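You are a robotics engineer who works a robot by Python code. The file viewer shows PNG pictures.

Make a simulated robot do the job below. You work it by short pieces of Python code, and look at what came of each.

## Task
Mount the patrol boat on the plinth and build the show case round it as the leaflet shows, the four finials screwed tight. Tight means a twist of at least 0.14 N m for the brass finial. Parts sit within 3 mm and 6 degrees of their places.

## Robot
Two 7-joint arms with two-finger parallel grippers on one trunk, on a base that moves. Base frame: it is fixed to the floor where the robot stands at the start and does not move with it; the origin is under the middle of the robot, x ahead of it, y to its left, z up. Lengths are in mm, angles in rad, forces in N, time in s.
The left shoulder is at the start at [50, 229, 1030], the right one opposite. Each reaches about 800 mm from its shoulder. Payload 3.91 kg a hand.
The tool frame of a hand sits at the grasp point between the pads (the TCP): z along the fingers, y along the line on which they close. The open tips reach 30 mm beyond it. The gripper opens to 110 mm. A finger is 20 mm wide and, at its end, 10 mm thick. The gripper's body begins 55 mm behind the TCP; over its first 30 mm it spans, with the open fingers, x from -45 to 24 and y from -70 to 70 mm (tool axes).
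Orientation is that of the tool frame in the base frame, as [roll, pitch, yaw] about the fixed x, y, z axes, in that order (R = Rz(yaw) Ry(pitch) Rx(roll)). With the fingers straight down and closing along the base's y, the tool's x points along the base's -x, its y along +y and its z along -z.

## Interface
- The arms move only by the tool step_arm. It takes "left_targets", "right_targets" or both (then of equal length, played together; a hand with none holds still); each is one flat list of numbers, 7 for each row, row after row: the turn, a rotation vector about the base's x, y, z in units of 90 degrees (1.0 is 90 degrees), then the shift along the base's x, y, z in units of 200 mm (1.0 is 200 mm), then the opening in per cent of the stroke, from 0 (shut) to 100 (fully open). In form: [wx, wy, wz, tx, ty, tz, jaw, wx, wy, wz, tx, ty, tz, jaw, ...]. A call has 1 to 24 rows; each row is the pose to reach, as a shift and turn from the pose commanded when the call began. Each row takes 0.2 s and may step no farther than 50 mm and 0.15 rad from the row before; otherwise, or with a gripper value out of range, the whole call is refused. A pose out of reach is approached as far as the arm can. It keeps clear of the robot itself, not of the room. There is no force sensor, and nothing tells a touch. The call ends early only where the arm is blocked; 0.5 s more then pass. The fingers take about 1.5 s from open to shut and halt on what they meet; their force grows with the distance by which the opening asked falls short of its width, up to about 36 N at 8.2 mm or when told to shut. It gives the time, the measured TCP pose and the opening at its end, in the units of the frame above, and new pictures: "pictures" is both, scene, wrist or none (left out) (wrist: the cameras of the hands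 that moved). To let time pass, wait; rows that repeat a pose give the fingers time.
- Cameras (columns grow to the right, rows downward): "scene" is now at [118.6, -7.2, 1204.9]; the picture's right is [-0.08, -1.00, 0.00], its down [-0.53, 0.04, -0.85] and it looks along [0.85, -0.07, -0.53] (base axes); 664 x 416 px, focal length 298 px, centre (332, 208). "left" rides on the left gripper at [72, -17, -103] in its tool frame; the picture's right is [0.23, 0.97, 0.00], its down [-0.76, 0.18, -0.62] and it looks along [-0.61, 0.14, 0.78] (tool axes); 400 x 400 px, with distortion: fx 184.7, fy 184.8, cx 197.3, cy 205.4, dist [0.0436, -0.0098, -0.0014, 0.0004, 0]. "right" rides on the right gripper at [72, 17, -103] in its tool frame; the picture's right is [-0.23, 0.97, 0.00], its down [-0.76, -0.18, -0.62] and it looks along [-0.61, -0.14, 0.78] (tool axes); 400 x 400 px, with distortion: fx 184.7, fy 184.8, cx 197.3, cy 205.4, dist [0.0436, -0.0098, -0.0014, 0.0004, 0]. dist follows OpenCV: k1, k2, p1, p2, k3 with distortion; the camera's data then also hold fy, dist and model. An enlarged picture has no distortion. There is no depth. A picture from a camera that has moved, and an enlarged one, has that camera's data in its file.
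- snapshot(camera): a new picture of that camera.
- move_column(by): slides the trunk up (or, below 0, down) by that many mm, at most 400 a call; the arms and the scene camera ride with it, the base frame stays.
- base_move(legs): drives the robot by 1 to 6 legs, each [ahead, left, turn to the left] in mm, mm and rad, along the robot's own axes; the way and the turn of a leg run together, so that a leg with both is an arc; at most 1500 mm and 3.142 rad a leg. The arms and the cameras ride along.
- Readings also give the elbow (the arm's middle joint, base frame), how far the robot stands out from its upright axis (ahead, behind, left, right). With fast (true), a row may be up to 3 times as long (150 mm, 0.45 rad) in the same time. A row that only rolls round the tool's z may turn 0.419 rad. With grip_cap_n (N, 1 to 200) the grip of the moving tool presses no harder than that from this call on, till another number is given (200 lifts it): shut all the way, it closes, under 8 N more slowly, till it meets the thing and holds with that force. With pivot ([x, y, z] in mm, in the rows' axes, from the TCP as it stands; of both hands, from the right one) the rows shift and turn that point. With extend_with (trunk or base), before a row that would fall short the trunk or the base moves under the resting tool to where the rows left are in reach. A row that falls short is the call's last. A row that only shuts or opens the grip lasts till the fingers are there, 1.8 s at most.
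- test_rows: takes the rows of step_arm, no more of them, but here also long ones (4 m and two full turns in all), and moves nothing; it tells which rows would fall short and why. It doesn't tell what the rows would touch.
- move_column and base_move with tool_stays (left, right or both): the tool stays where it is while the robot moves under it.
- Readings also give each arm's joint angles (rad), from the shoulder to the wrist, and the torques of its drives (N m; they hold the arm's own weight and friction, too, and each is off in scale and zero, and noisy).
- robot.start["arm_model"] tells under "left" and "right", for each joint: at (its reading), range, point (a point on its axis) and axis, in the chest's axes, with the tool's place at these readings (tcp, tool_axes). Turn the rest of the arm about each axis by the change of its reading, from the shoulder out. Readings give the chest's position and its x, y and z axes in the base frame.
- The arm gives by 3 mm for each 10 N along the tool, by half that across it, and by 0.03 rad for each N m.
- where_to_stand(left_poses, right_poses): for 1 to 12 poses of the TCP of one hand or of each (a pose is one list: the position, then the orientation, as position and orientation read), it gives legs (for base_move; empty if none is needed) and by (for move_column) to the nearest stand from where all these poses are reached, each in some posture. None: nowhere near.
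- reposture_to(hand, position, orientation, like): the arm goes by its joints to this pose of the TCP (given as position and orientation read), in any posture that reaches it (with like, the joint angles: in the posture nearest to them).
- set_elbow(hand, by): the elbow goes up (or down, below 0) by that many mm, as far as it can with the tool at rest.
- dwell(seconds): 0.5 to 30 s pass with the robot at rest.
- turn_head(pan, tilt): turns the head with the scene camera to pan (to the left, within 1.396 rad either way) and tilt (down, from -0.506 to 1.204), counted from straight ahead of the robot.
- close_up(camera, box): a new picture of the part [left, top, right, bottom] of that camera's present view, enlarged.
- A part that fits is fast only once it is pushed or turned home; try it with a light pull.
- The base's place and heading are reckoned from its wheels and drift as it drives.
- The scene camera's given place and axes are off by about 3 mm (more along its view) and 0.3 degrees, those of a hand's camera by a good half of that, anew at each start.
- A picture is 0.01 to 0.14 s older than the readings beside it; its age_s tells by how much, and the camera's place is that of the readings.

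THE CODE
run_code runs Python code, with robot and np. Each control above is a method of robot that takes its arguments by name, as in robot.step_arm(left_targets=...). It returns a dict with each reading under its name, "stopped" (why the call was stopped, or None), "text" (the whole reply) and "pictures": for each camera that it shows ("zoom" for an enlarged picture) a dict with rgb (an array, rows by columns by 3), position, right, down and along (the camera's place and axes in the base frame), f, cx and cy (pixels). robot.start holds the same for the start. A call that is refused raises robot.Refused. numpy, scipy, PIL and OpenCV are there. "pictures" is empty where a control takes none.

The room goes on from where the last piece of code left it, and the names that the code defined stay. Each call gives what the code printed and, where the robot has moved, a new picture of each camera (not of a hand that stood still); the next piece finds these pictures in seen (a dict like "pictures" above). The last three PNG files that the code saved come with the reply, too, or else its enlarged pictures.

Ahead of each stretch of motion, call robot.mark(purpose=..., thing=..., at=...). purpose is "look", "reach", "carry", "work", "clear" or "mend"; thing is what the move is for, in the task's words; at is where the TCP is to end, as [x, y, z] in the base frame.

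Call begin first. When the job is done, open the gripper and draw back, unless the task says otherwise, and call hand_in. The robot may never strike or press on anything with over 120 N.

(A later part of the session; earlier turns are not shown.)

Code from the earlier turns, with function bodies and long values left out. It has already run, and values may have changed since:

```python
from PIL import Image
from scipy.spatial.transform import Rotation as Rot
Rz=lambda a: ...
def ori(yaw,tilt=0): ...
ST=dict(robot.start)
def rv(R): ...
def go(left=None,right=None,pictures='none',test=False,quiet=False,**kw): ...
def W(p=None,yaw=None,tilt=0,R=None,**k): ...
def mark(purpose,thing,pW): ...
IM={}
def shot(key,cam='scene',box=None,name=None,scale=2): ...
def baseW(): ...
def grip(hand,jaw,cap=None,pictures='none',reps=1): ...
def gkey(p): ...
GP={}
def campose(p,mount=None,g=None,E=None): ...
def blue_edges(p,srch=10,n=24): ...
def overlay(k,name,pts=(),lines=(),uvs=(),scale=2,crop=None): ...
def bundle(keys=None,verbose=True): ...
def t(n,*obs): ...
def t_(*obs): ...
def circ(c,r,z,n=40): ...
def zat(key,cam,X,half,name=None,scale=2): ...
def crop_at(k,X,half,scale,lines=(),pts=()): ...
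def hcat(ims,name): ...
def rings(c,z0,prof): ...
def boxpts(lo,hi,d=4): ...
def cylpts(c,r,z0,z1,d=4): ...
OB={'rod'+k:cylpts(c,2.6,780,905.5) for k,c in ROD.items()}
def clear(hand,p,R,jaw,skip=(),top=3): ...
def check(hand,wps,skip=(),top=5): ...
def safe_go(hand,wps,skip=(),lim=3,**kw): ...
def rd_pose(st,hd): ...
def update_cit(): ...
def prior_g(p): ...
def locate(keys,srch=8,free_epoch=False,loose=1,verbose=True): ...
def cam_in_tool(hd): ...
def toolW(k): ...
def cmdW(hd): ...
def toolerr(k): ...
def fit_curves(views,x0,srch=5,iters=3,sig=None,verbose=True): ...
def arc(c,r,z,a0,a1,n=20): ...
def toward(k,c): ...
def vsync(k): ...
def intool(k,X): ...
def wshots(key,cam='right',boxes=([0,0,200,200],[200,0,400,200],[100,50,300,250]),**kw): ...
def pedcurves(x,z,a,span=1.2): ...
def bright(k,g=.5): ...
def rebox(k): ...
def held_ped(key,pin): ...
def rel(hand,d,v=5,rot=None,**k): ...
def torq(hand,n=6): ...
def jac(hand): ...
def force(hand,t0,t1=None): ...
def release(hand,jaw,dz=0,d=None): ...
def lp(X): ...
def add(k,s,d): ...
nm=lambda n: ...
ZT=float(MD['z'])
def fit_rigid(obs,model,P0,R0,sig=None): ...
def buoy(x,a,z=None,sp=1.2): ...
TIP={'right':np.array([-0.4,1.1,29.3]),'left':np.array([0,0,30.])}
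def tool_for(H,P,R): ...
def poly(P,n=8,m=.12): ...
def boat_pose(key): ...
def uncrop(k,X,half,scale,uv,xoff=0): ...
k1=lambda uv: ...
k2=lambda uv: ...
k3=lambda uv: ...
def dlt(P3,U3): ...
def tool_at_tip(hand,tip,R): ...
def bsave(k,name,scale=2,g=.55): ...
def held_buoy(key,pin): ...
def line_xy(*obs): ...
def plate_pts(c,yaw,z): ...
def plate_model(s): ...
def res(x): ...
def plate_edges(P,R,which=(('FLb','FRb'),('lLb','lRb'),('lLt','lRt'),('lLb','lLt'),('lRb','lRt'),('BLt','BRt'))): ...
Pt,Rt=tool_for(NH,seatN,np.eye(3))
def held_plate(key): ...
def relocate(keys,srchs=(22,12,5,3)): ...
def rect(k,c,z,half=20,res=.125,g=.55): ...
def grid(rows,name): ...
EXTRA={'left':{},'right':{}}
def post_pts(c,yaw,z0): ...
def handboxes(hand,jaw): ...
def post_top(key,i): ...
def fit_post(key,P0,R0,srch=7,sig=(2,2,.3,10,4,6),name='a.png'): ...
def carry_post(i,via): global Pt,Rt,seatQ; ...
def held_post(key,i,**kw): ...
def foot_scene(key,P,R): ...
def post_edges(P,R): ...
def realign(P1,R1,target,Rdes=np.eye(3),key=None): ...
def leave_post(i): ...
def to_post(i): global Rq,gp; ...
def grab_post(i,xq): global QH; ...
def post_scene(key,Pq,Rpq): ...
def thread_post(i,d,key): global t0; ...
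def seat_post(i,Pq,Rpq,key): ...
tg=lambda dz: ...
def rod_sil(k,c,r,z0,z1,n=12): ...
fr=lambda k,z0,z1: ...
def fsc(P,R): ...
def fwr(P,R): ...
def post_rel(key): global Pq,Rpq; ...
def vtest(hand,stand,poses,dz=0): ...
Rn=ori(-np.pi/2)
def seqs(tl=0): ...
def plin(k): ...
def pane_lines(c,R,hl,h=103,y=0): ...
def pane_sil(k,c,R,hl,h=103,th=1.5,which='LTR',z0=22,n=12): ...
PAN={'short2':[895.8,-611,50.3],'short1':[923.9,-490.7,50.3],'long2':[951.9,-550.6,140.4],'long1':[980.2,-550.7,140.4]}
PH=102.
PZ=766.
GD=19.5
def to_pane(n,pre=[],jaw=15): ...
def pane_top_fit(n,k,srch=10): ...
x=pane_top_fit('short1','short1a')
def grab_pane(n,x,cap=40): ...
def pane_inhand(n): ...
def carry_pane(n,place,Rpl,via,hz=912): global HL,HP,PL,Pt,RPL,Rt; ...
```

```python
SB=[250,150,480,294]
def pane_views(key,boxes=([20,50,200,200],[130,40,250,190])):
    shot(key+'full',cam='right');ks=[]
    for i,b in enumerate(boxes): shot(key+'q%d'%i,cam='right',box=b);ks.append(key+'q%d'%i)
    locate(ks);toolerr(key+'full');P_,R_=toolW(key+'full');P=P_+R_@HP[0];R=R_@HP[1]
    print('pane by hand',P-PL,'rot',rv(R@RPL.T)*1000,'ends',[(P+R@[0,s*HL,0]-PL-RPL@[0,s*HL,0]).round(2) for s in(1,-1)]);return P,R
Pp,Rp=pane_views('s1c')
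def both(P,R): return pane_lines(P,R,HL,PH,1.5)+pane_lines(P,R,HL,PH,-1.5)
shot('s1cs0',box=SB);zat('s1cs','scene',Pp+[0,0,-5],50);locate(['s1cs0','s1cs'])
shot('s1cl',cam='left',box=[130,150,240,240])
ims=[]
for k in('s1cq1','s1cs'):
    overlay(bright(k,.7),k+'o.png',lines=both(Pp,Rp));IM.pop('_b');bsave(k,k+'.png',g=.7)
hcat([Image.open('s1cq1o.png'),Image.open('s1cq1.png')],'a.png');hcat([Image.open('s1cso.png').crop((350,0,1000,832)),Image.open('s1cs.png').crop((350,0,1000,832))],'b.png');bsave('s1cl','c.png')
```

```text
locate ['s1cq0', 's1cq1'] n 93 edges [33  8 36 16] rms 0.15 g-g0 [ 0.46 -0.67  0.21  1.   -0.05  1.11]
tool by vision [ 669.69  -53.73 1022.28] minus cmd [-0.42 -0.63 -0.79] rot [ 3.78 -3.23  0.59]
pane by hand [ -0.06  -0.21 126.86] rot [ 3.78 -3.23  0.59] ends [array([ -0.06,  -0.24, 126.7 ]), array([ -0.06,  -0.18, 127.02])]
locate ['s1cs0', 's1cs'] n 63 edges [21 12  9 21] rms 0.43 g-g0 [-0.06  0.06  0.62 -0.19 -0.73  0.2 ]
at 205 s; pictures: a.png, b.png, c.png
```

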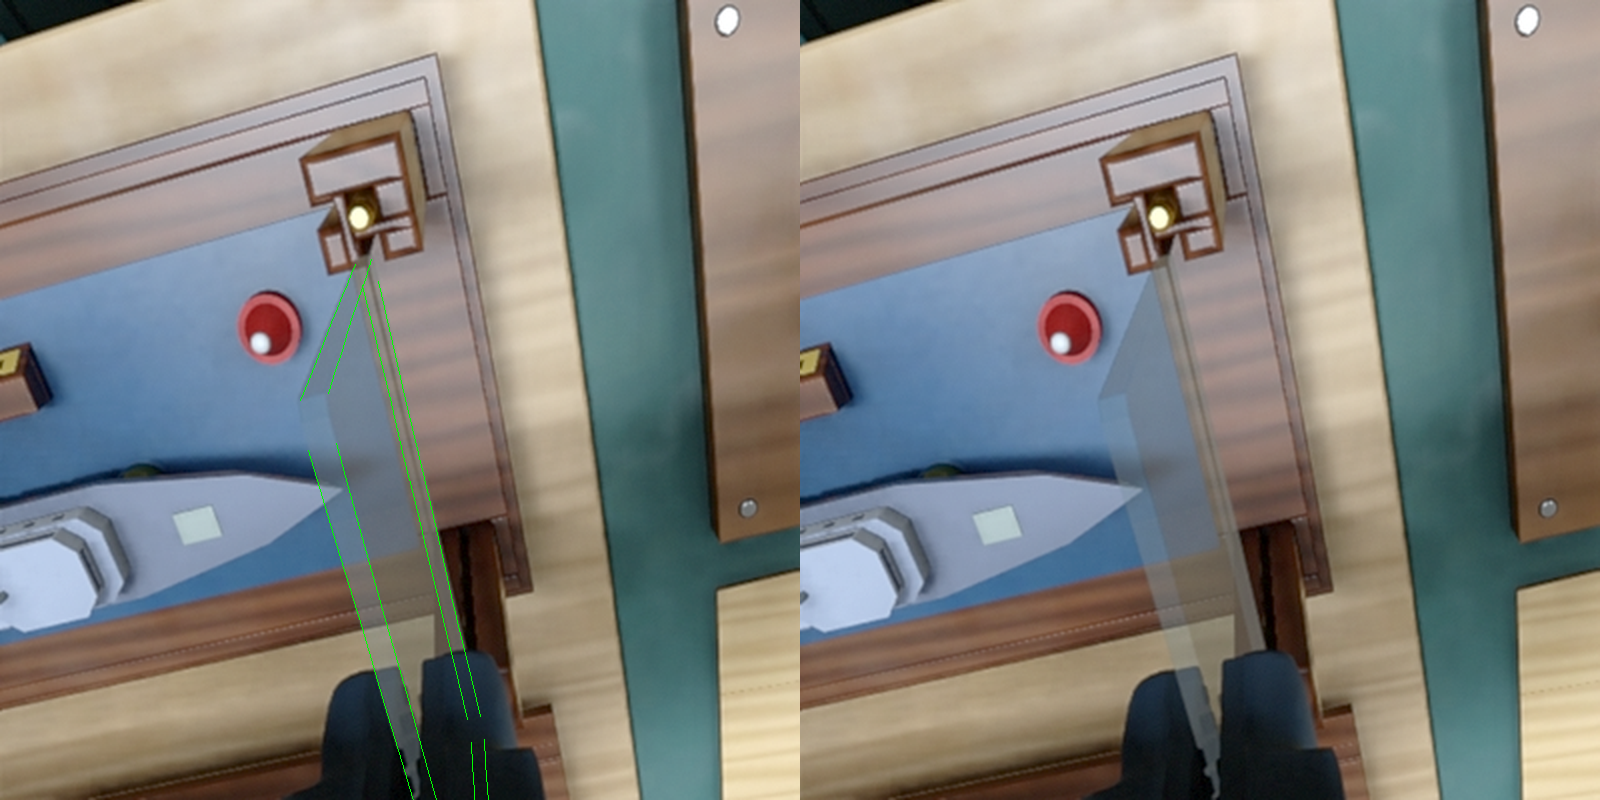

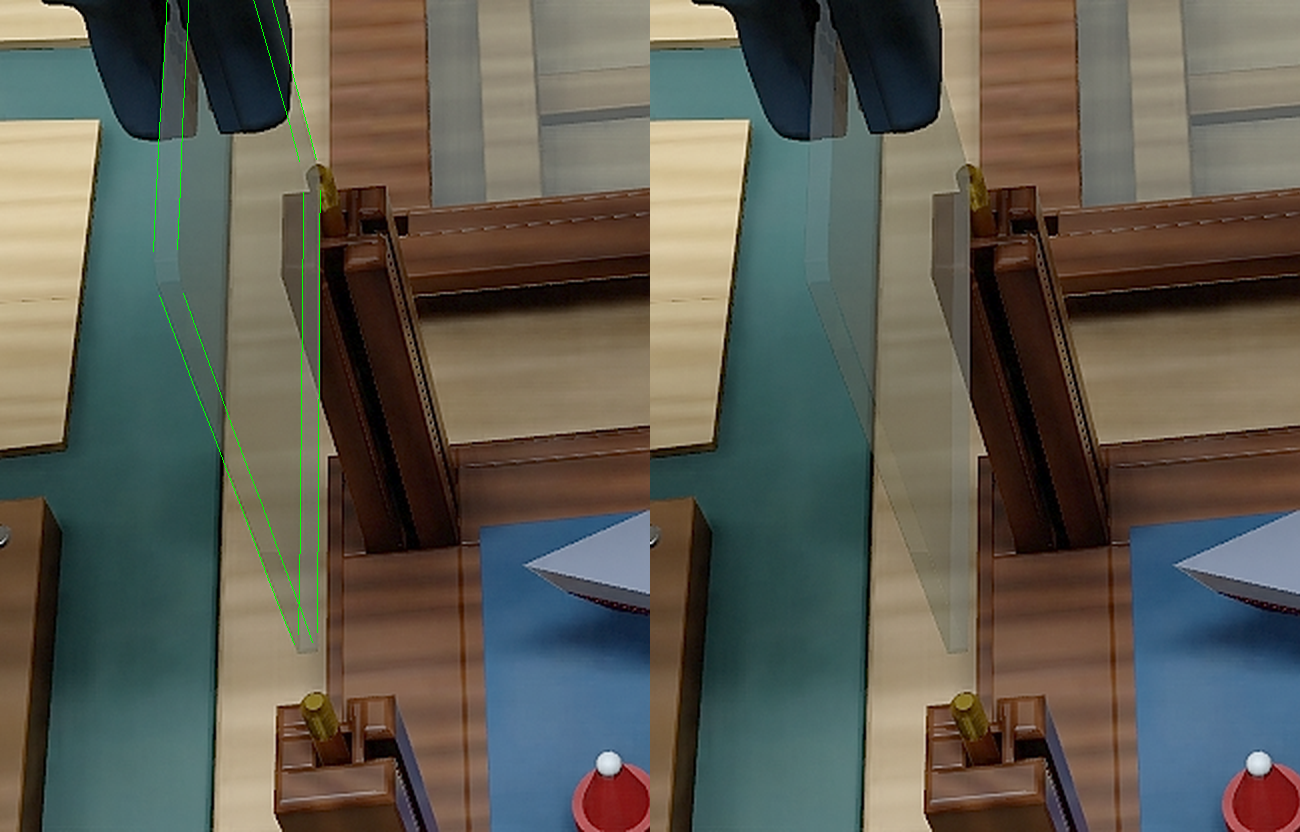

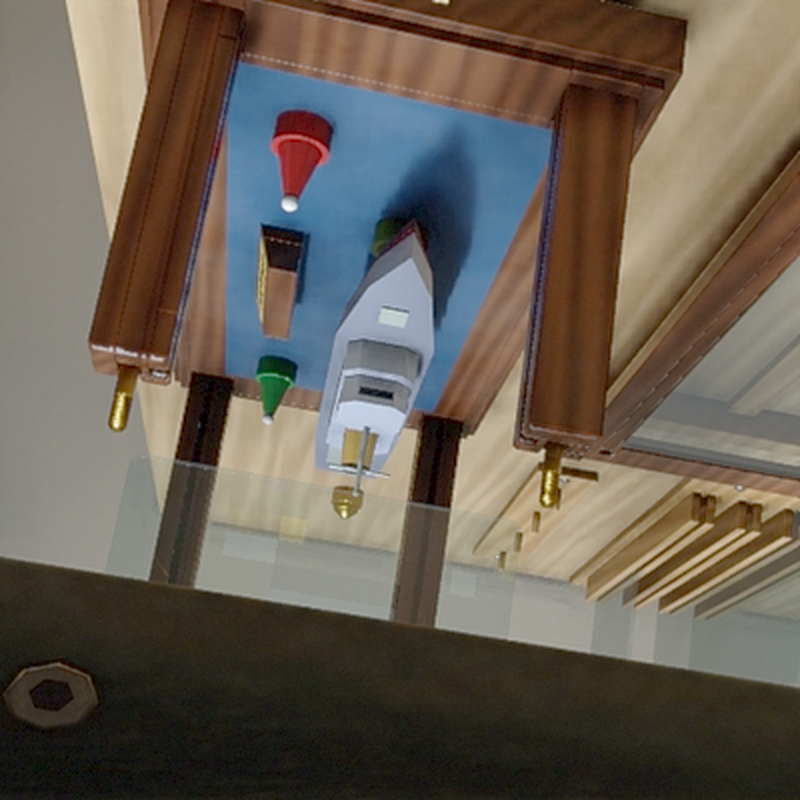

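```python
def pane_to(Pp,Rp,dz,off=(0,0)): return realign(Pp,Rp,PL+[off[0],off[1],dz],RPL)
t0=torq('right');mark('work','short end pane',Pt)
a,Ra=pane_to(Pp,Rp,889.5-ZT)
go(right=[W(a,R=Ra,v=7)])
force('right',t0);Pp,Rp=pane_views('s1d')
shot('s1ds0',box=SB);zat('s1ds','scene',Pp+[0,0,-5],50);locate(['s1ds0','s1ds'])
shot('s1dl',cam='left',box=[130,115,240,225]);locate(['s1dl'])
for k in('s1dq1','s1ds','s1dl'):
    overlay(bright(k,.7),k+'o.png',lines=both(Pp,Rp));IM.pop('_b');bsave(k,k+'.png',g=.7)
hcat([Image.open('s1dq1o.png'),Image.open('s1dlo.png')],'a.png');hcat([Image.open('s1dso.png').crop((350,0,1000,832)),Image.open('s1ds.png').crop((350,0,1000,832))],'b.png')
```

```text
right W [ 670.63  -52.44 1000.8 ] err [ 0.09  0.03 -0.57] rot err [-1.81 -5.02 -0.03] width 1.8 
  q [1.637, 0.417, -1.44, 1.986, -1.454, 1.696, -1.264] elbowW [ 741. -342. 1149.] chest z 1131.2 t 206.3
dtau [ 0.81  0.26 -0.13  0.26  0.06  0.14 -0.12] force by hand [-0.11 -0.86  0.97]
locate ['s1dq0', 's1dq1'] n 88 edges [32  7 35 14] rms 0.26 g-g0 [ 0.31 -0.64  0.1   0.84  0.45  0.65]
tool by vision [ 670.7   -53.01 1000.03] minus cmd [ 0.16 -0.54 -1.34] rot [-0.86 -3.22 -0.3 ]
pane by hand [  0.58  -0.42 104.59] rot [-4.64  0.01 -0.89] ends [array([  0.58,  -0.38, 104.59]), array([  0.58,  -0.47, 104.59])]
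locate ['s1ds0', 's1ds'] n 64 edges [21 12  9 22] rms 0.42 g-g0 [-0.07  0.06  0.68 -0.21 -0.7   0.27]
locate ['s1dl'] n 58 edges [20  5 22 11] rms 0.15 g-g0 [-0.29  0.21 -0.18 -0.57 -0.47 -0.15]
at 206 s; pictures: scene, right, s1dl.png, a.png, b.png
```

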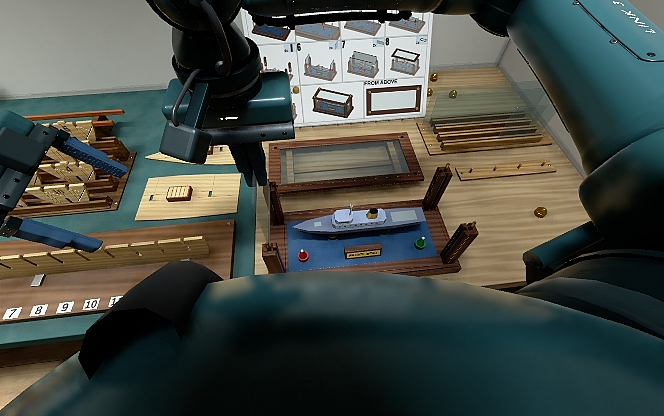

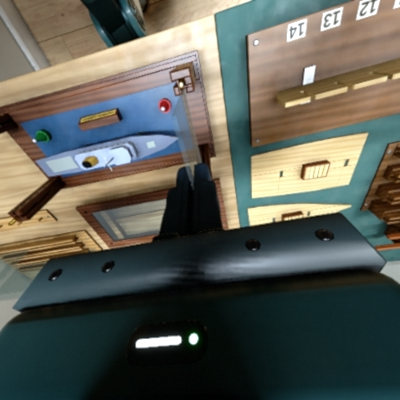

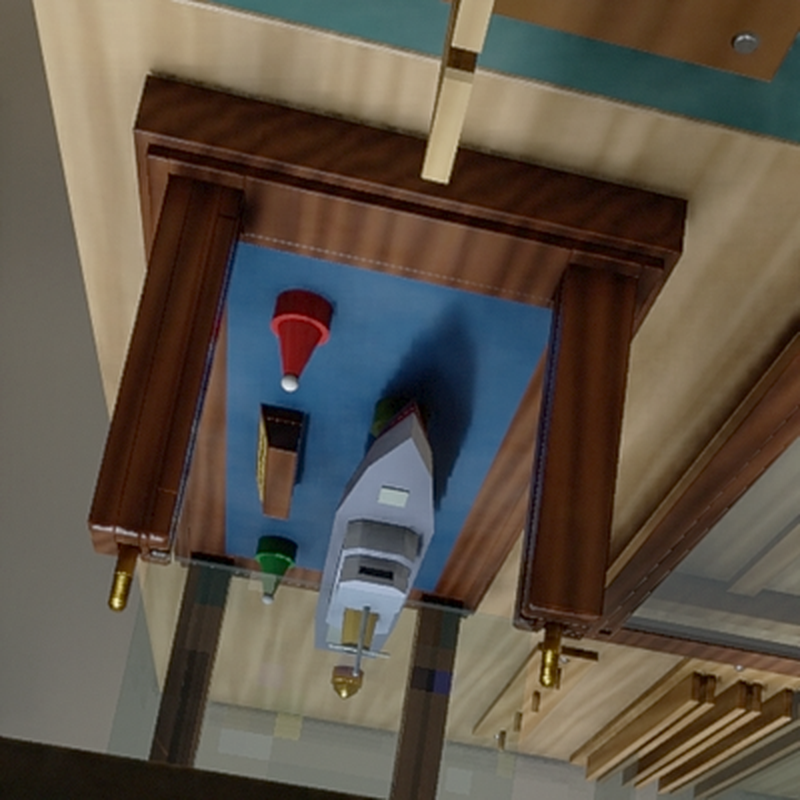

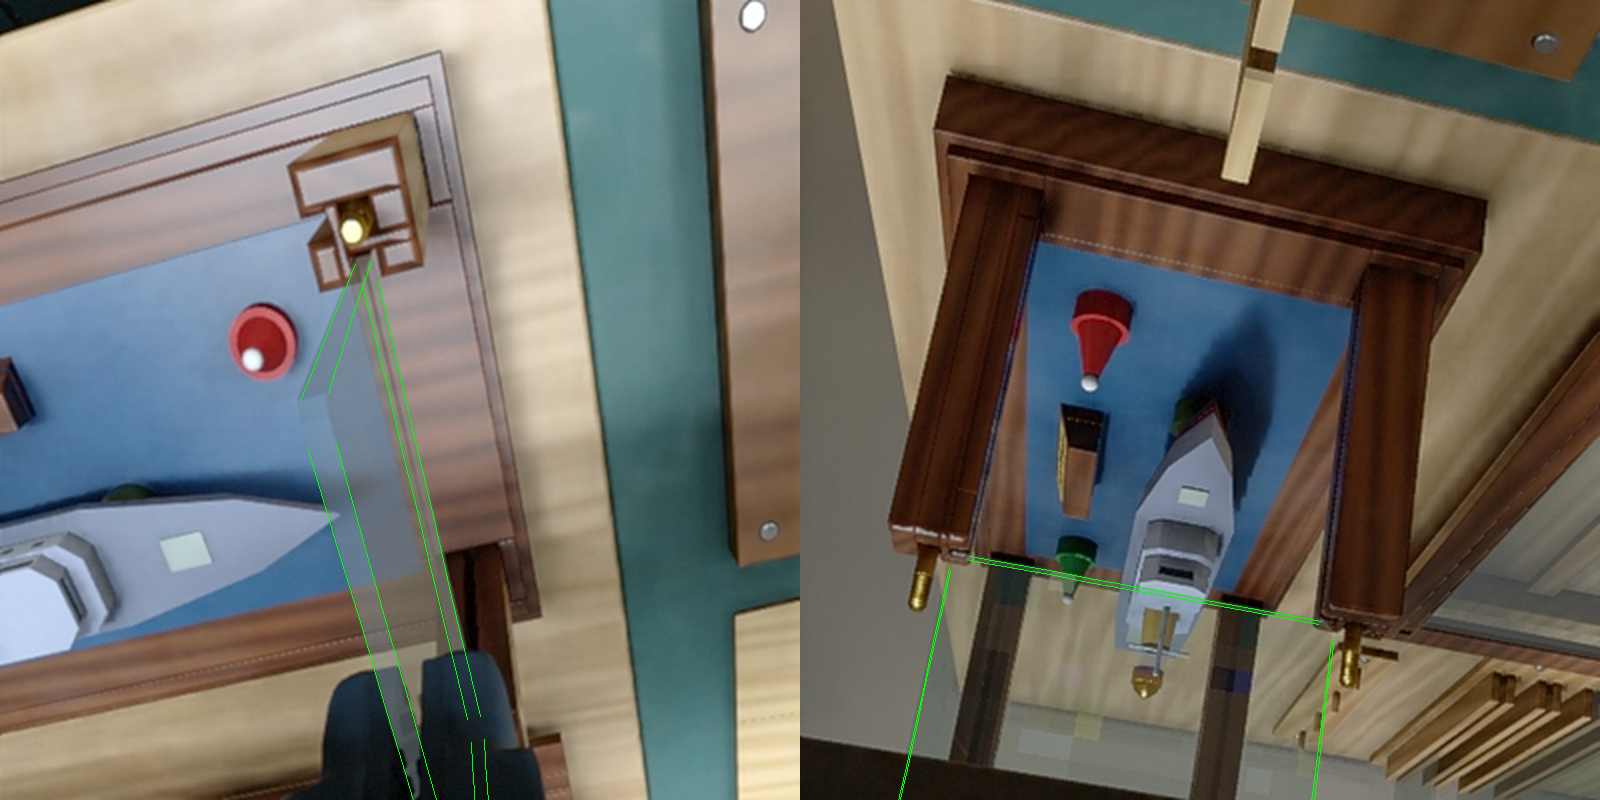

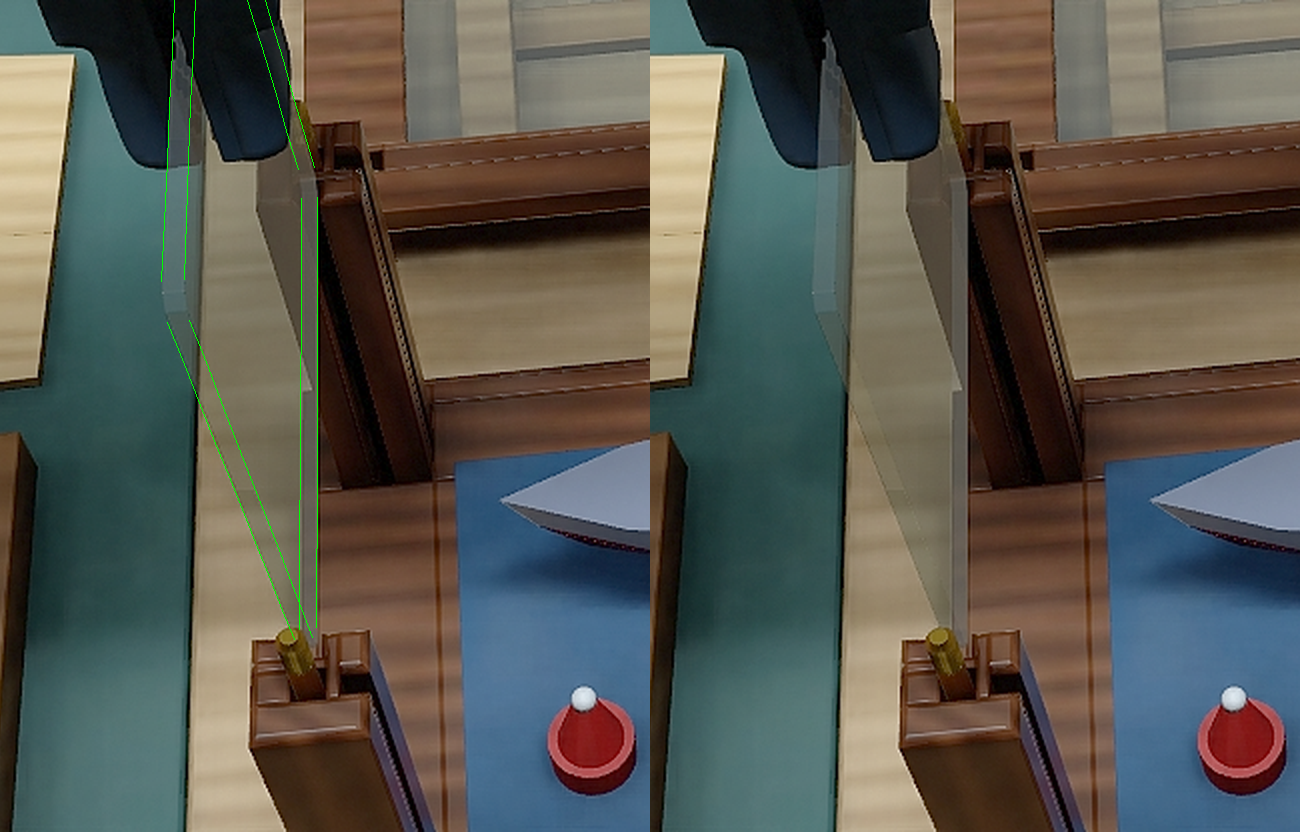

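```python
def pane_insert(key,Pp,Rp,off=(0,0),vb=None):
    kw={} if vb is None else dict(boxes=vb)
    a,Ra=pane_to(Pp,Rp,887.5-ZT,off);b,_=pane_to(Pp,Rp,880-ZT,off)
    go(right=[W(a,R=Ra,v=2),W(b,v=2.6)])
    F=force('right',t0);P,R=pane_views(key,**kw);return P,R,F
def pane_down(key,Pp,Rp,off=(0,0),vb=None):
    kw={} if vb is None else dict(boxes=vb)
    a,Ra=pane_to(Pp,Rp,86,off);b,_=pane_to(Pp,Rp,7,off);c,_=pane_to(Pp,Rp,-1.6,off)
    safe_go('right',[W(a,R=Ra,v=8,rnd=0),W(b,v=15,rnd=0),W(c,v=3.2)],skip=('plinth','PFL','PBL','PFR','PBR'),lim=1)
    F=force('right',t0);P,R=pane_views(key,**kw);return P,R,F
Pp,Rp,F=pane_insert('s1e',Pp,Rp)
assert Pp[2]<881.5 and abs(F[2])<4
Pp,Rp,F=pane_down('s1f',Pp,Rp)
shot('s1fl',cam='left',box=[130,115,240,225]);bsave('s1fl','a.png',g=.7);bsave('s1fq1','b.png',g=.7)
```

```text
right W [668.68 -51.64 991.4 ] err [-1.28  0.93 -1.02] rot err [ 0.75 -8.01  1.09] width 1.8 
  q [1.621, 0.422, -1.45, 1.998, -1.477, 1.679, -1.26] elbowW [ 741. -342. 1150.] chest z 1131.2 t 207.5
dtau [-0.48  0.88 -0.12  0.69 -0.08 -0.01 -0.08] force by hand [ 0.21 -0.   -1.03]
locate ['s1eq0', 's1eq1'] n 84 edges [31  6 35 12] rms 0.33 g-g0 [-0.29 -0.26  0.08  0.47 -0.97  0.92]
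tool by vision [669.28 -52.99 991.49] minus cmd [-0.68 -0.42 -0.93] rot [ 1.19 -6.31 -0.44]
pane by hand [-0.49  0.34 96.07] rot [ 2.05 -3.08 -0.13] ends [array([-0.49,  0.35, 95.91]), array([-0.49,  0.33, 96.22])]
clear: [(2.7, 'rodFL', 'pane', 0), (2.8, 'rodBL', 'pane', 5), (23.5, 'table', 'pane', 10), (27.8, 'boat', 'pane', 6), (32.0, 'redL', 'pane', 10)] of 11
11 rows: every row is in reach
right W [669.68 -52.47 897.2 ] err [-1.12  0.21  2.45] rot err [ 4.79 -9.09 -0.04] width 1.8 
  q [1.457, 0.429, -1.611, 2.002, -1.705, 1.534, -1.269] elbowW [ 741. -345. 1101.] chest z 1133.0 t 209.9
dtau [-2.17 -0.2  -1.21  1.6   0.06 -0.22 -0.08] force by hand [-1.34  0.85 -4.55]
locate ['s1fq0', 's1fq1'] n 36 edges [16  0  8 12] rms 0.47 g-g0 [-0.83 -0.52  0.05  0.58 -0.71  0.04]
tool by vision [669.53 -53.65 895.85] minus cmd [-1.26 -0.98  1.09] rot [ 4.66 -7.15 -0.58]
pane by hand [-0.49 -0.17  0.42] rot [ 3.46 -0.85 -0.14] ends [array([-0.49, -0.16,  0.38]), array([-0.49, -0.18,  0.47])]
at 210 s; pictures: scene, right, a.png, b.png
```

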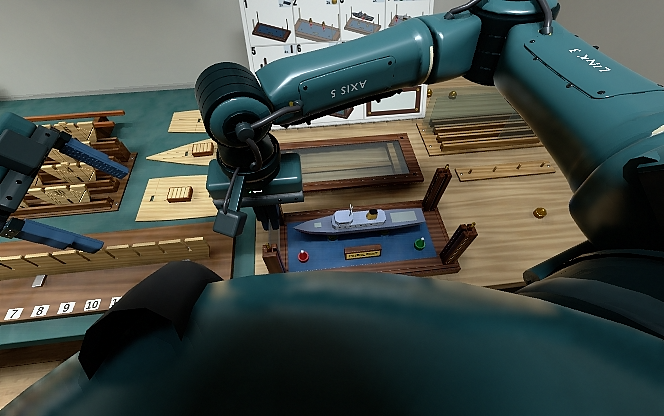

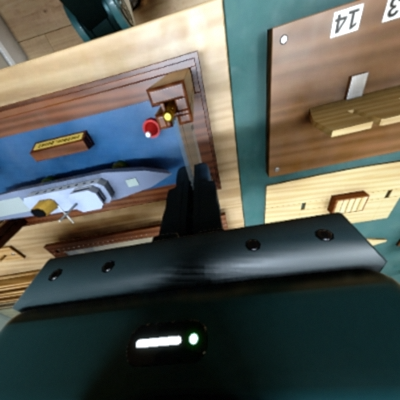

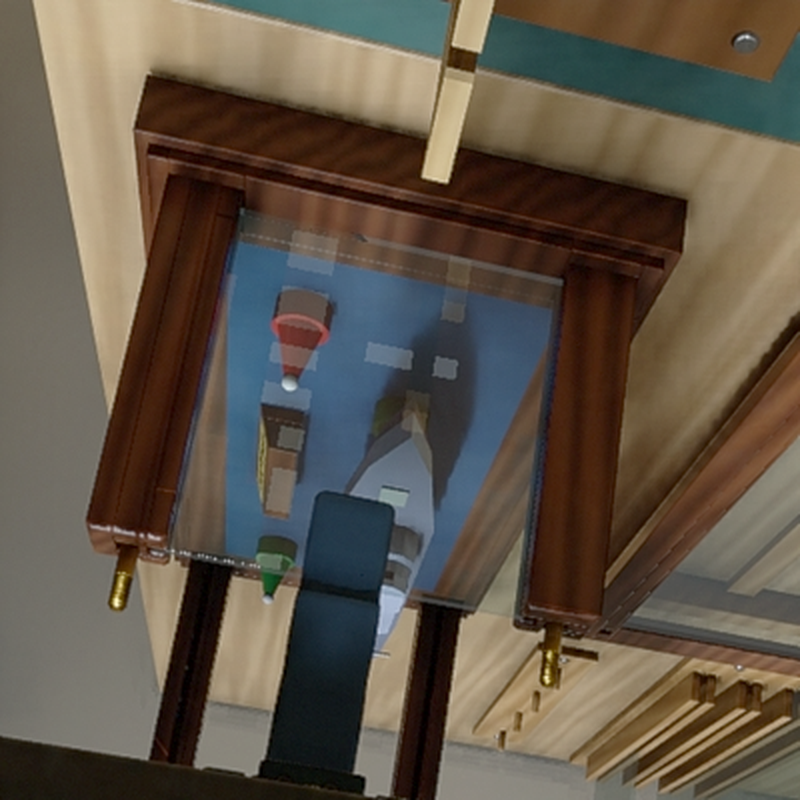

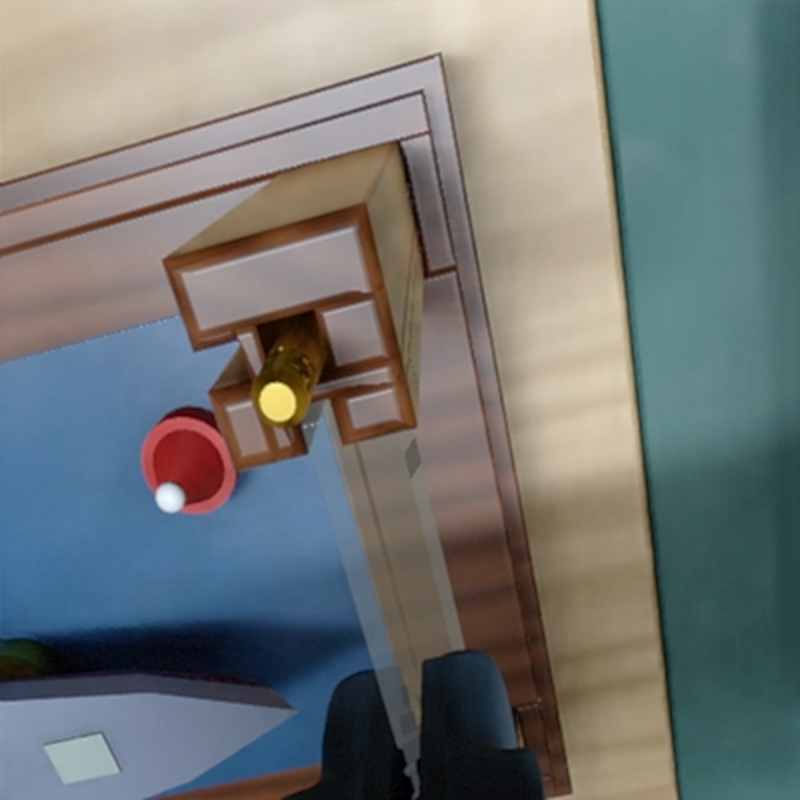

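```python
def leave_pane(name):
    EXTRA['right']={};d=abs(RPL@[1.5,HL,0]);OB[name]=boxpts(PL-[d[0],d[1],0],PL+[d[0],d[1],PH],3)
    p_,R_=cmdW('right');mark('clear',('short end' if HL<60 else 'long side')+' pane',p_+[0,0,60]);release('right',15,1.5);return cmdW('right')
p_,R_=leave_pane('paneL')
PAN['short2'][0]=894.2
to_pane('short2',[W(p_+[0,0,68],R=R_,v=28,rnd=15),W([780,-330,975],R=ori(-.85),v=44),W([888,-595,945],R=Rn,v=44,rnd=22)])
x=pane_top_fit('short2','short2a',srch=14)
```

```text
right W [669.61 -52.34 897.  ] err [-1.18  0.33  0.75] rot err [ 2.79 -6.09  1.96] width 14.7 
  q [1.457, 0.429, -1.611, 2.0, -1.705, 1.534, -1.269] elbowW [ 739. -343. 1101.] chest z 1132.8 t 210.6
clear: [(5.6, 'paneL', 'tip-', 0), (11.4, 'short2', 'tip+', 18), (35.1, 'PBL', 'fing-', 0), (35.5, 'PFL', 'fing+', 0), (40.1, 'long2', 'tip+', 18)] of 19
19 rows: every row is in reach
right W [ 895.14 -608.7   907.2 ] err [ 2.04  1.9  -0.6 ] rot err [ 1.01 -3.59  3.  ] width 14.7 
  q [1.33, 1.375, -1.384, 1.075, -1.588, 1.501, -1.578] elbowW [ 594. -587. 1119.] chest z 1132.9 t 214.9
tool by vision [ 894.19 -608.11  907.02] minus cmd [ 1.09  2.49 -0.78] rot [ 1.26 -4.17  2.14]
fit [ 895.96 -607.89    0.34] med 0.12
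at 215 s; pictures: scene, right, b.png, a.png
```

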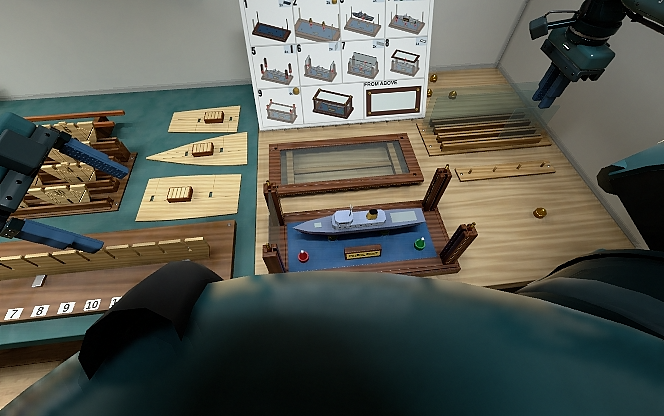

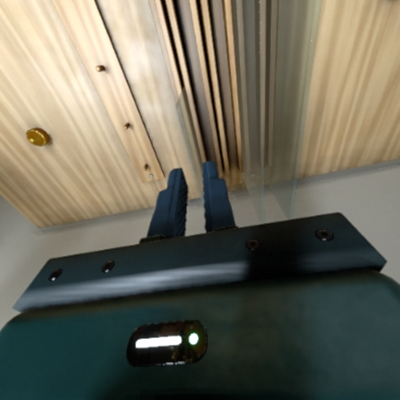

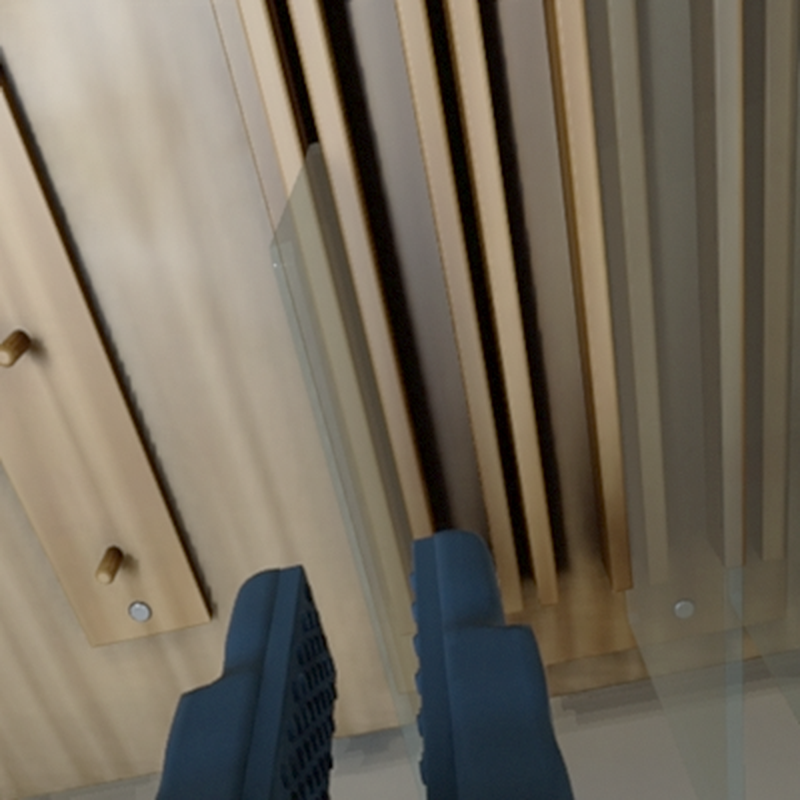

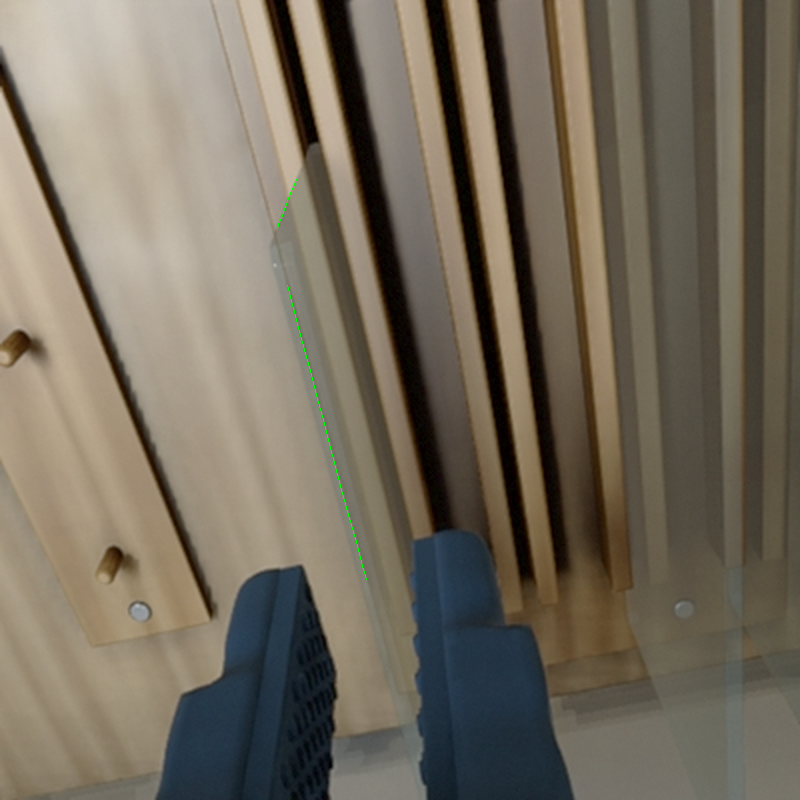

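```python
PAN['short2'][1]=-610.2
grab_pane('short2',[895.4],cap=30);assert 1<ST['right_width']<3
carry_pane('short2',[671,-344,ZT],Rz(np.pi/2),lambda p,R:[W(p+[-8,6,110],R=R,v=32,rnd=30),W([770,-470,1038],R=ori(-.75),v=38)])
Pp,Rp=pane_views('s2c',boxes=([180,0,400,160],[130,40,250,190]))
shot('s2cs0',box=SB);zat('s2cs','scene',Pp+[0,0,30],75);locate(['s2cs0','s2cs'])
for k in('s2cq1','s2cs'):
    overlay(bright(k,.7),k+'o.png',lines=both(Pp,Rp));IM.pop('_b');bsave(k,k+'.png',g=.7)
hcat([Image.open('s2cq1o.png'),Image.open('s2cq1.png')],'a.png');hcat([Image.open('s2cso.png').crop((300,0,1050,832)),Image.open('s2cs.png').crop((300,0,1050,832))],'b.png')
```

```text
right W [ 892.41 -614.56  878.8 ] err [-1.89 -4.76  1.  ] rot err [-2.    5.59 -0.  ] width 10.8 
  q [1.267, 1.358, -1.401, 1.038, -1.56, 1.433, -1.6] elbowW [ 599. -587. 1114.] chest z 1132.9 t 216.0
right W [ 893.12 -612.58  878.2 ] err [-1.18 -2.78  0.4 ] rot err [-2.    3.59 -0.  ] width 2.1 
  q [1.267, 1.356, -1.401, 1.038, -1.562, 1.431, -1.599] elbowW [ 599. -585. 1112.] chest z 1132.9 t 216.6
tool by vision [ 892.81 -613.57  878.51] minus cmd [-1.49 -3.77  0.71] rot [-1.57  4.14  1.39]
in hand [  3.54   1.1  112.49] [-0.  0. -1.]
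clear: [(6.2, 'rodFR', 'pane', 18), (6.4, 'rodBR', 'pane', 18), (7.3, 'table', 'pane', 0), (36.1, 'long2', 'fing+', 0), (53.8, 'wallR', 'wrist', 1)] of 19
19 rows: every row is in reach
right W [ 671.73 -346.89 1024.2 ] err [-2.63 -1.79 -0.29] rot err [-5.59 -7.43  1.36] width 1.7 
  q [1.457, 1.538, -1.098, 2.417, -1.311, 1.812, -1.934] elbowW [ 551. -610. 1141.] chest z 1132.9 t 220.8
locate ['s2cq0', 's2cq1'] n 87 edges [25 23 32  7] rms 0.12 g-g0 [-0.57 -0.01 -0.09  0.22 -0.37 -0.41]
tool by vision [ 672.27 -348.01 1024.82] minus cmd [-2.1  -2.91  0.33] rot [-6.49 -7.29 -0.76]
pane by hand [ -1.28  -3.63 127.95] rot [-6.49 -7.29 -0.76] ends [array([ -1.28,  -3.6 , 127.58]), array([ -1.28,  -3.67, 128.32])]
locate ['s2cs0', 's2cs'] n 63 edges [24 22  5 12] rms 0.44 g-g0 [-0.04 -0.02  0.6  -0.26 -0.84 -0.28]
at 221 s; pictures: scene, right, s2cs.png, a.png, b.png
```

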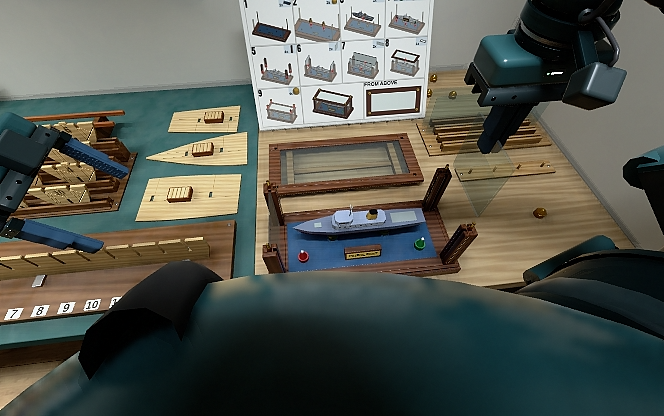

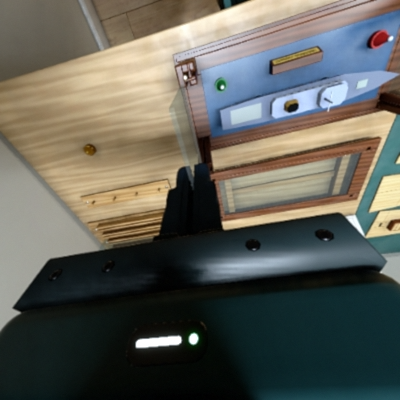

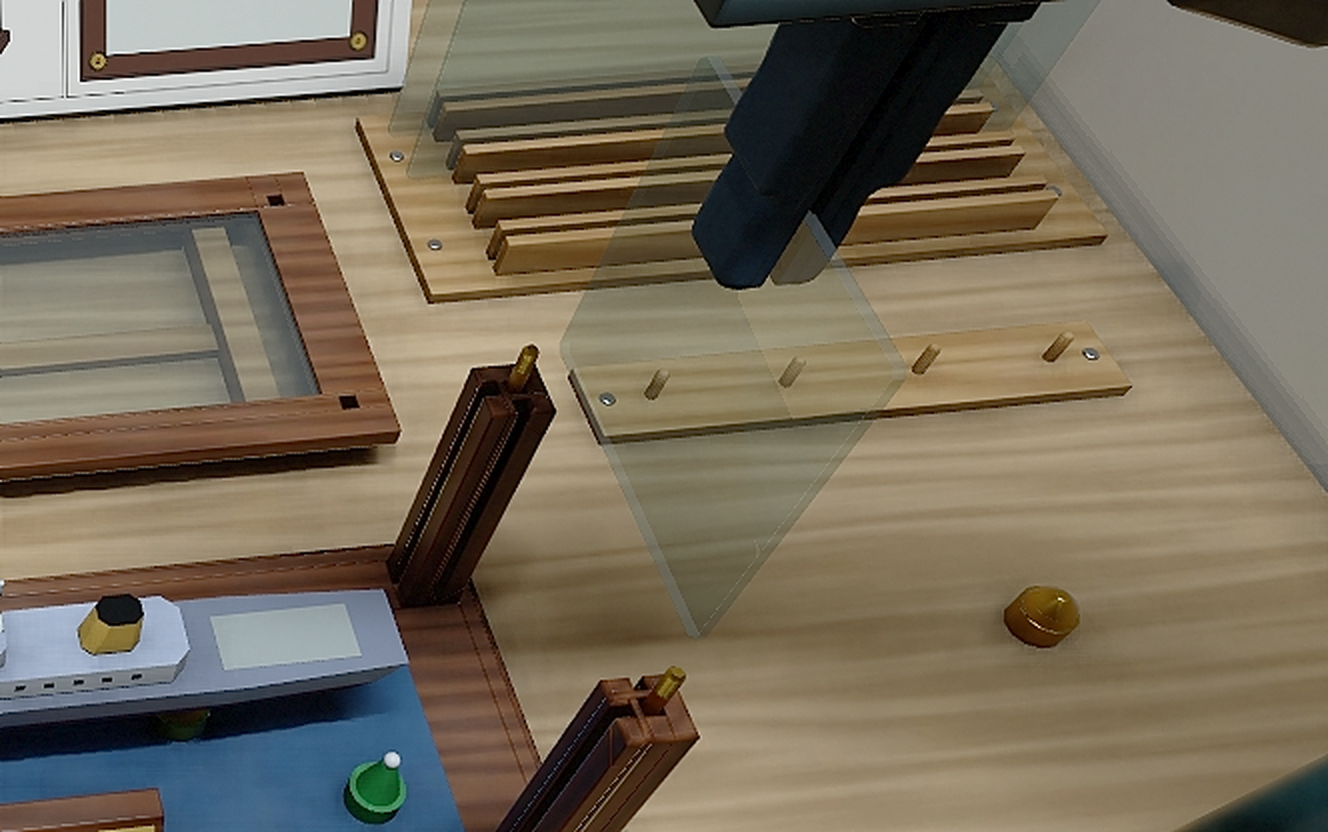

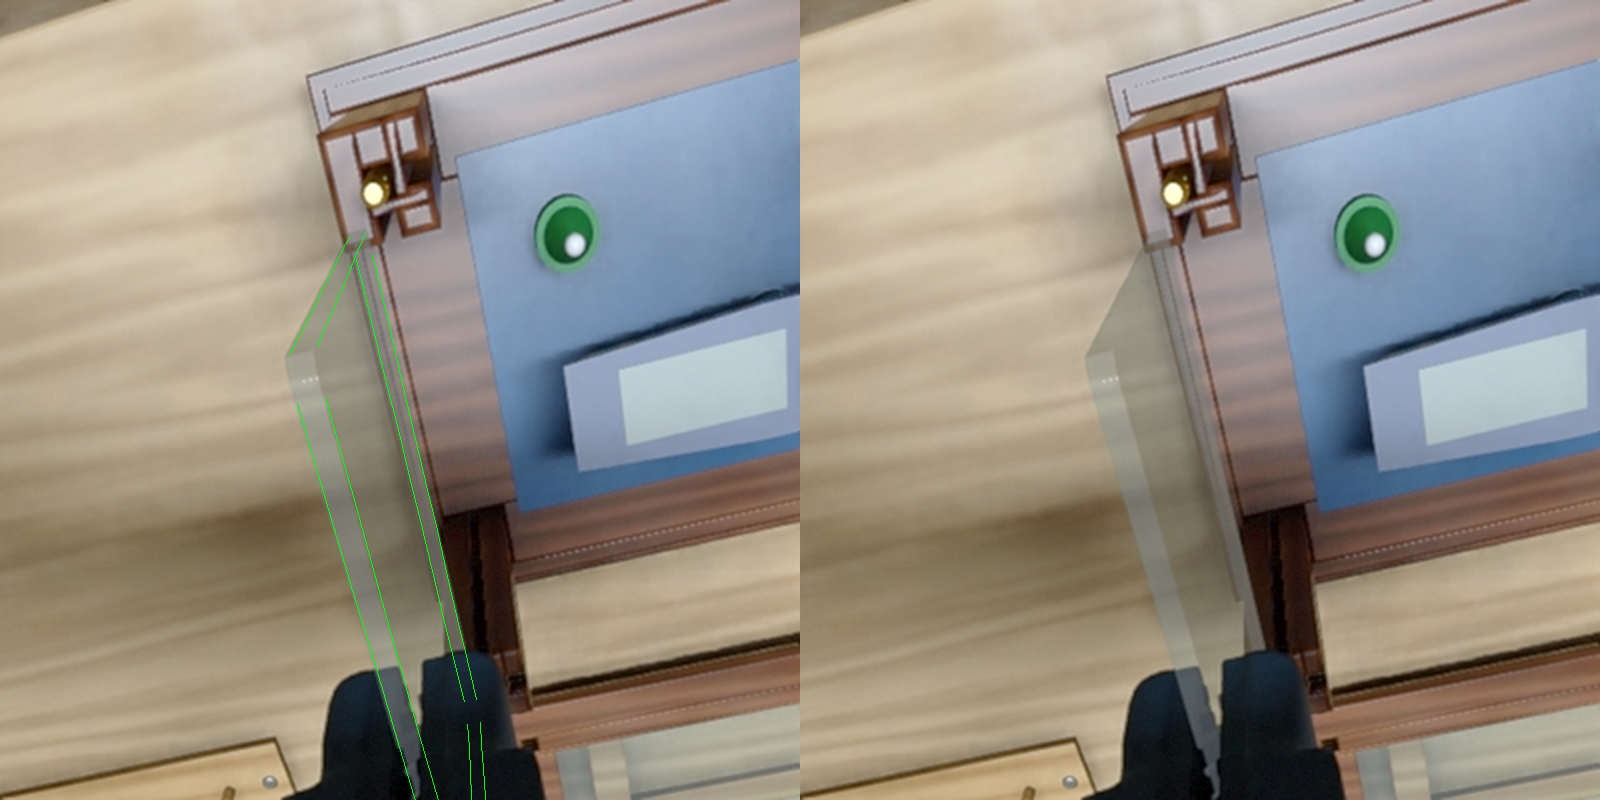

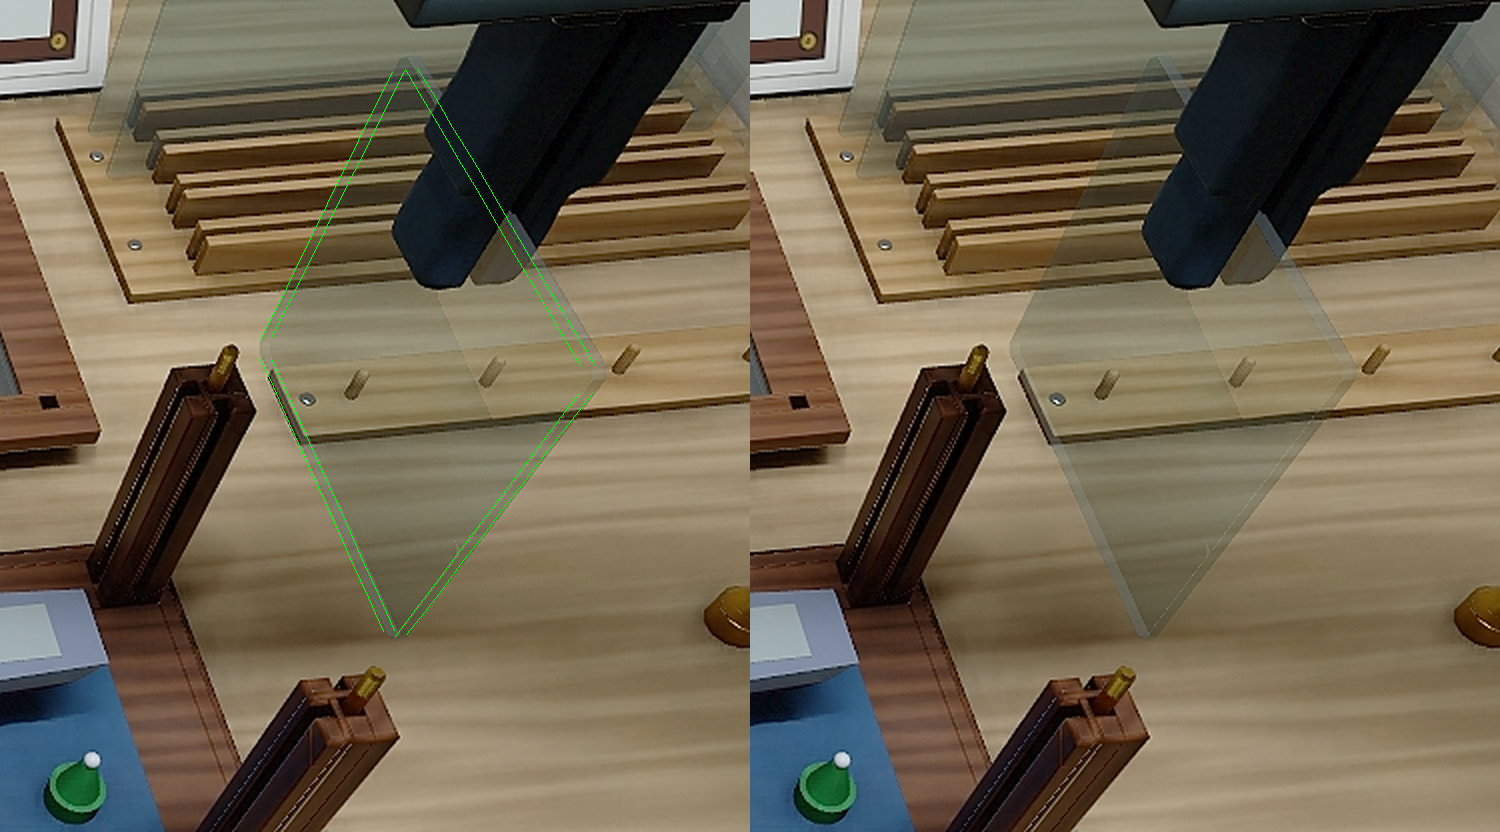

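```python
def sil(k,P,R,hl,h,which,n=12,rng=None):
    o=(campose(IM[k])[0]-P)@R;sx=np.sign(o[0]);L=[];lo,hi=rng or(-hl+6,hl-6)
    for w in which:
        if w in 'LR':
            s=1 if w=='L' else -1;x=(-sx if s*o[1]>hl else sx)*1.5;L.append(np.linspace([x,s*hl,6],[x,s*hl,h-6],n))
        if w=='T': L.append(np.linspace([-sx*1.5,hi,h],[-sx*1.5,lo,h],n))
        if w=='B': L.append(np.linspace([sx*1.5,hi,0],[sx*1.5,lo,0],n))
    return [P+l@R.T for l in L]
def refit(views,P,R,srch=5,sig=(.6,1,.7,3,3,3,.8)):
    mk=lambda x:(P+R@x[:3],Rot.from_rotvec(x[3:6]/1000).as_matrix()@R)
    x=fit_curves([(k,(lambda x,k=k,w=w,r=r:sil(k,*mk(x),HL,102.5+x[6],w,rng=r))) for k,w,r in views],np.zeros(7),srch=srch,sig=sig)
    P1,R1=mk(x);print('pane fit',P1-PL,'rot',rv(R1@RPL.T)*1000,'ends',[(P1+R1@[0,s*HL,0]-PL-RPL@[0,s*HL,0]).round(2) for s in(1,-1)]);return P1,R1
P1,R1=refit([('s2cs','LRTB',None),('s2cq1','LTB',(0,44))],Pp,Rp)
P_,R_=toolW('s2cfull');HP=(R_.T@(P1-P_),R_.T@R1);print(HP[0]);Pp,Rp=P1,R1
t0=torq('right');mark('work','short end pane',Pt)
a,Ra=pane_to(Pp,Rp,907-ZT);b,_=pane_to(Pp,Rp,889.5-ZT)
go(right=[W(a,R=Ra,v=3,rnd=2),W(b,v=7)])
VB=([180,0,400,160],[130,40,250,190])
force('right',t0);Pp,Rp=pane_views('s2d',boxes=VB)
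shot('s2ds0',box=SB);zat('s2ds','scene',Pp+[0,0,30],75);locate(['s2ds0','s2ds'])
P1,R1=refit([('s2ds','LRTB',None),('s2dq1','LTB',(0,44))],Pp,Rp)
bsave('s2dq1','a.png',g=.7);bsave('s2ds','b.png',g=.7)
```

```text
fit [ 1.03  1.21  1.21  4.56  0.81 -0.39  1.27] med 0.29
pane fit [ -2.49  -2.6  129.14] rot [-1.93 -6.48 -1.17] ends [array([ -2.49,  -2.54, 128.81]), array([ -2.49,  -2.66, 129.47])]
[  4.75   2.13 111.28]
right W [ 676.72 -343.91 1000.9 ] err [-0.86 -1.2   0.44] rot err [-6.53 -6.9  -1.77] width 1.7 
  q [1.396, 1.541, -1.143, 2.423, -1.384, 1.745, -1.946] elbowW [ 550. -613. 1135.] chest z 1132.9 t 222.3
dtau [-0.36  0.56  0.7   0.62  0.02 -0.11  0.08] force by hand [-0.11  0.56  0.88]
locate ['s2dq0', 's2dq1'] n 80 edges [24 22 32  2] rms 0.14 g-g0 [-0.5  -0.05 -0.05  0.15 -0.79  0.28]
tool by vision [ 676.04 -345.63 1000.56] minus cmd [-1.54 -2.92  0.1 ] rot [-7.58 -6.1  -2.35]
pane by hand [  0.43  -0.12 104.91] rot [-1.09  1.19 -1.63] ends [array([  0.43,  -0.04, 104.97]), array([  0.43,  -0.21, 104.85])]
locate ['s2ds0', 's2ds'] n 67 edges [26 24  5 12] rms 0.44 g-g0 [-0.05 -0.02  0.65 -0.27 -0.89 -0.22]
fit [-0.48 -0.33  0.63 -1.84  1.25  0.76  0.54] med 0.13
pane fit [  0.75  -0.6  105.54] rot [-2.94  2.45 -0.87] ends [array([  0.75,  -0.56, 105.66]), array([  0.75,  -0.64, 105.41])]
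at 222 s; pictures: scene, right, a.png, b.png
```

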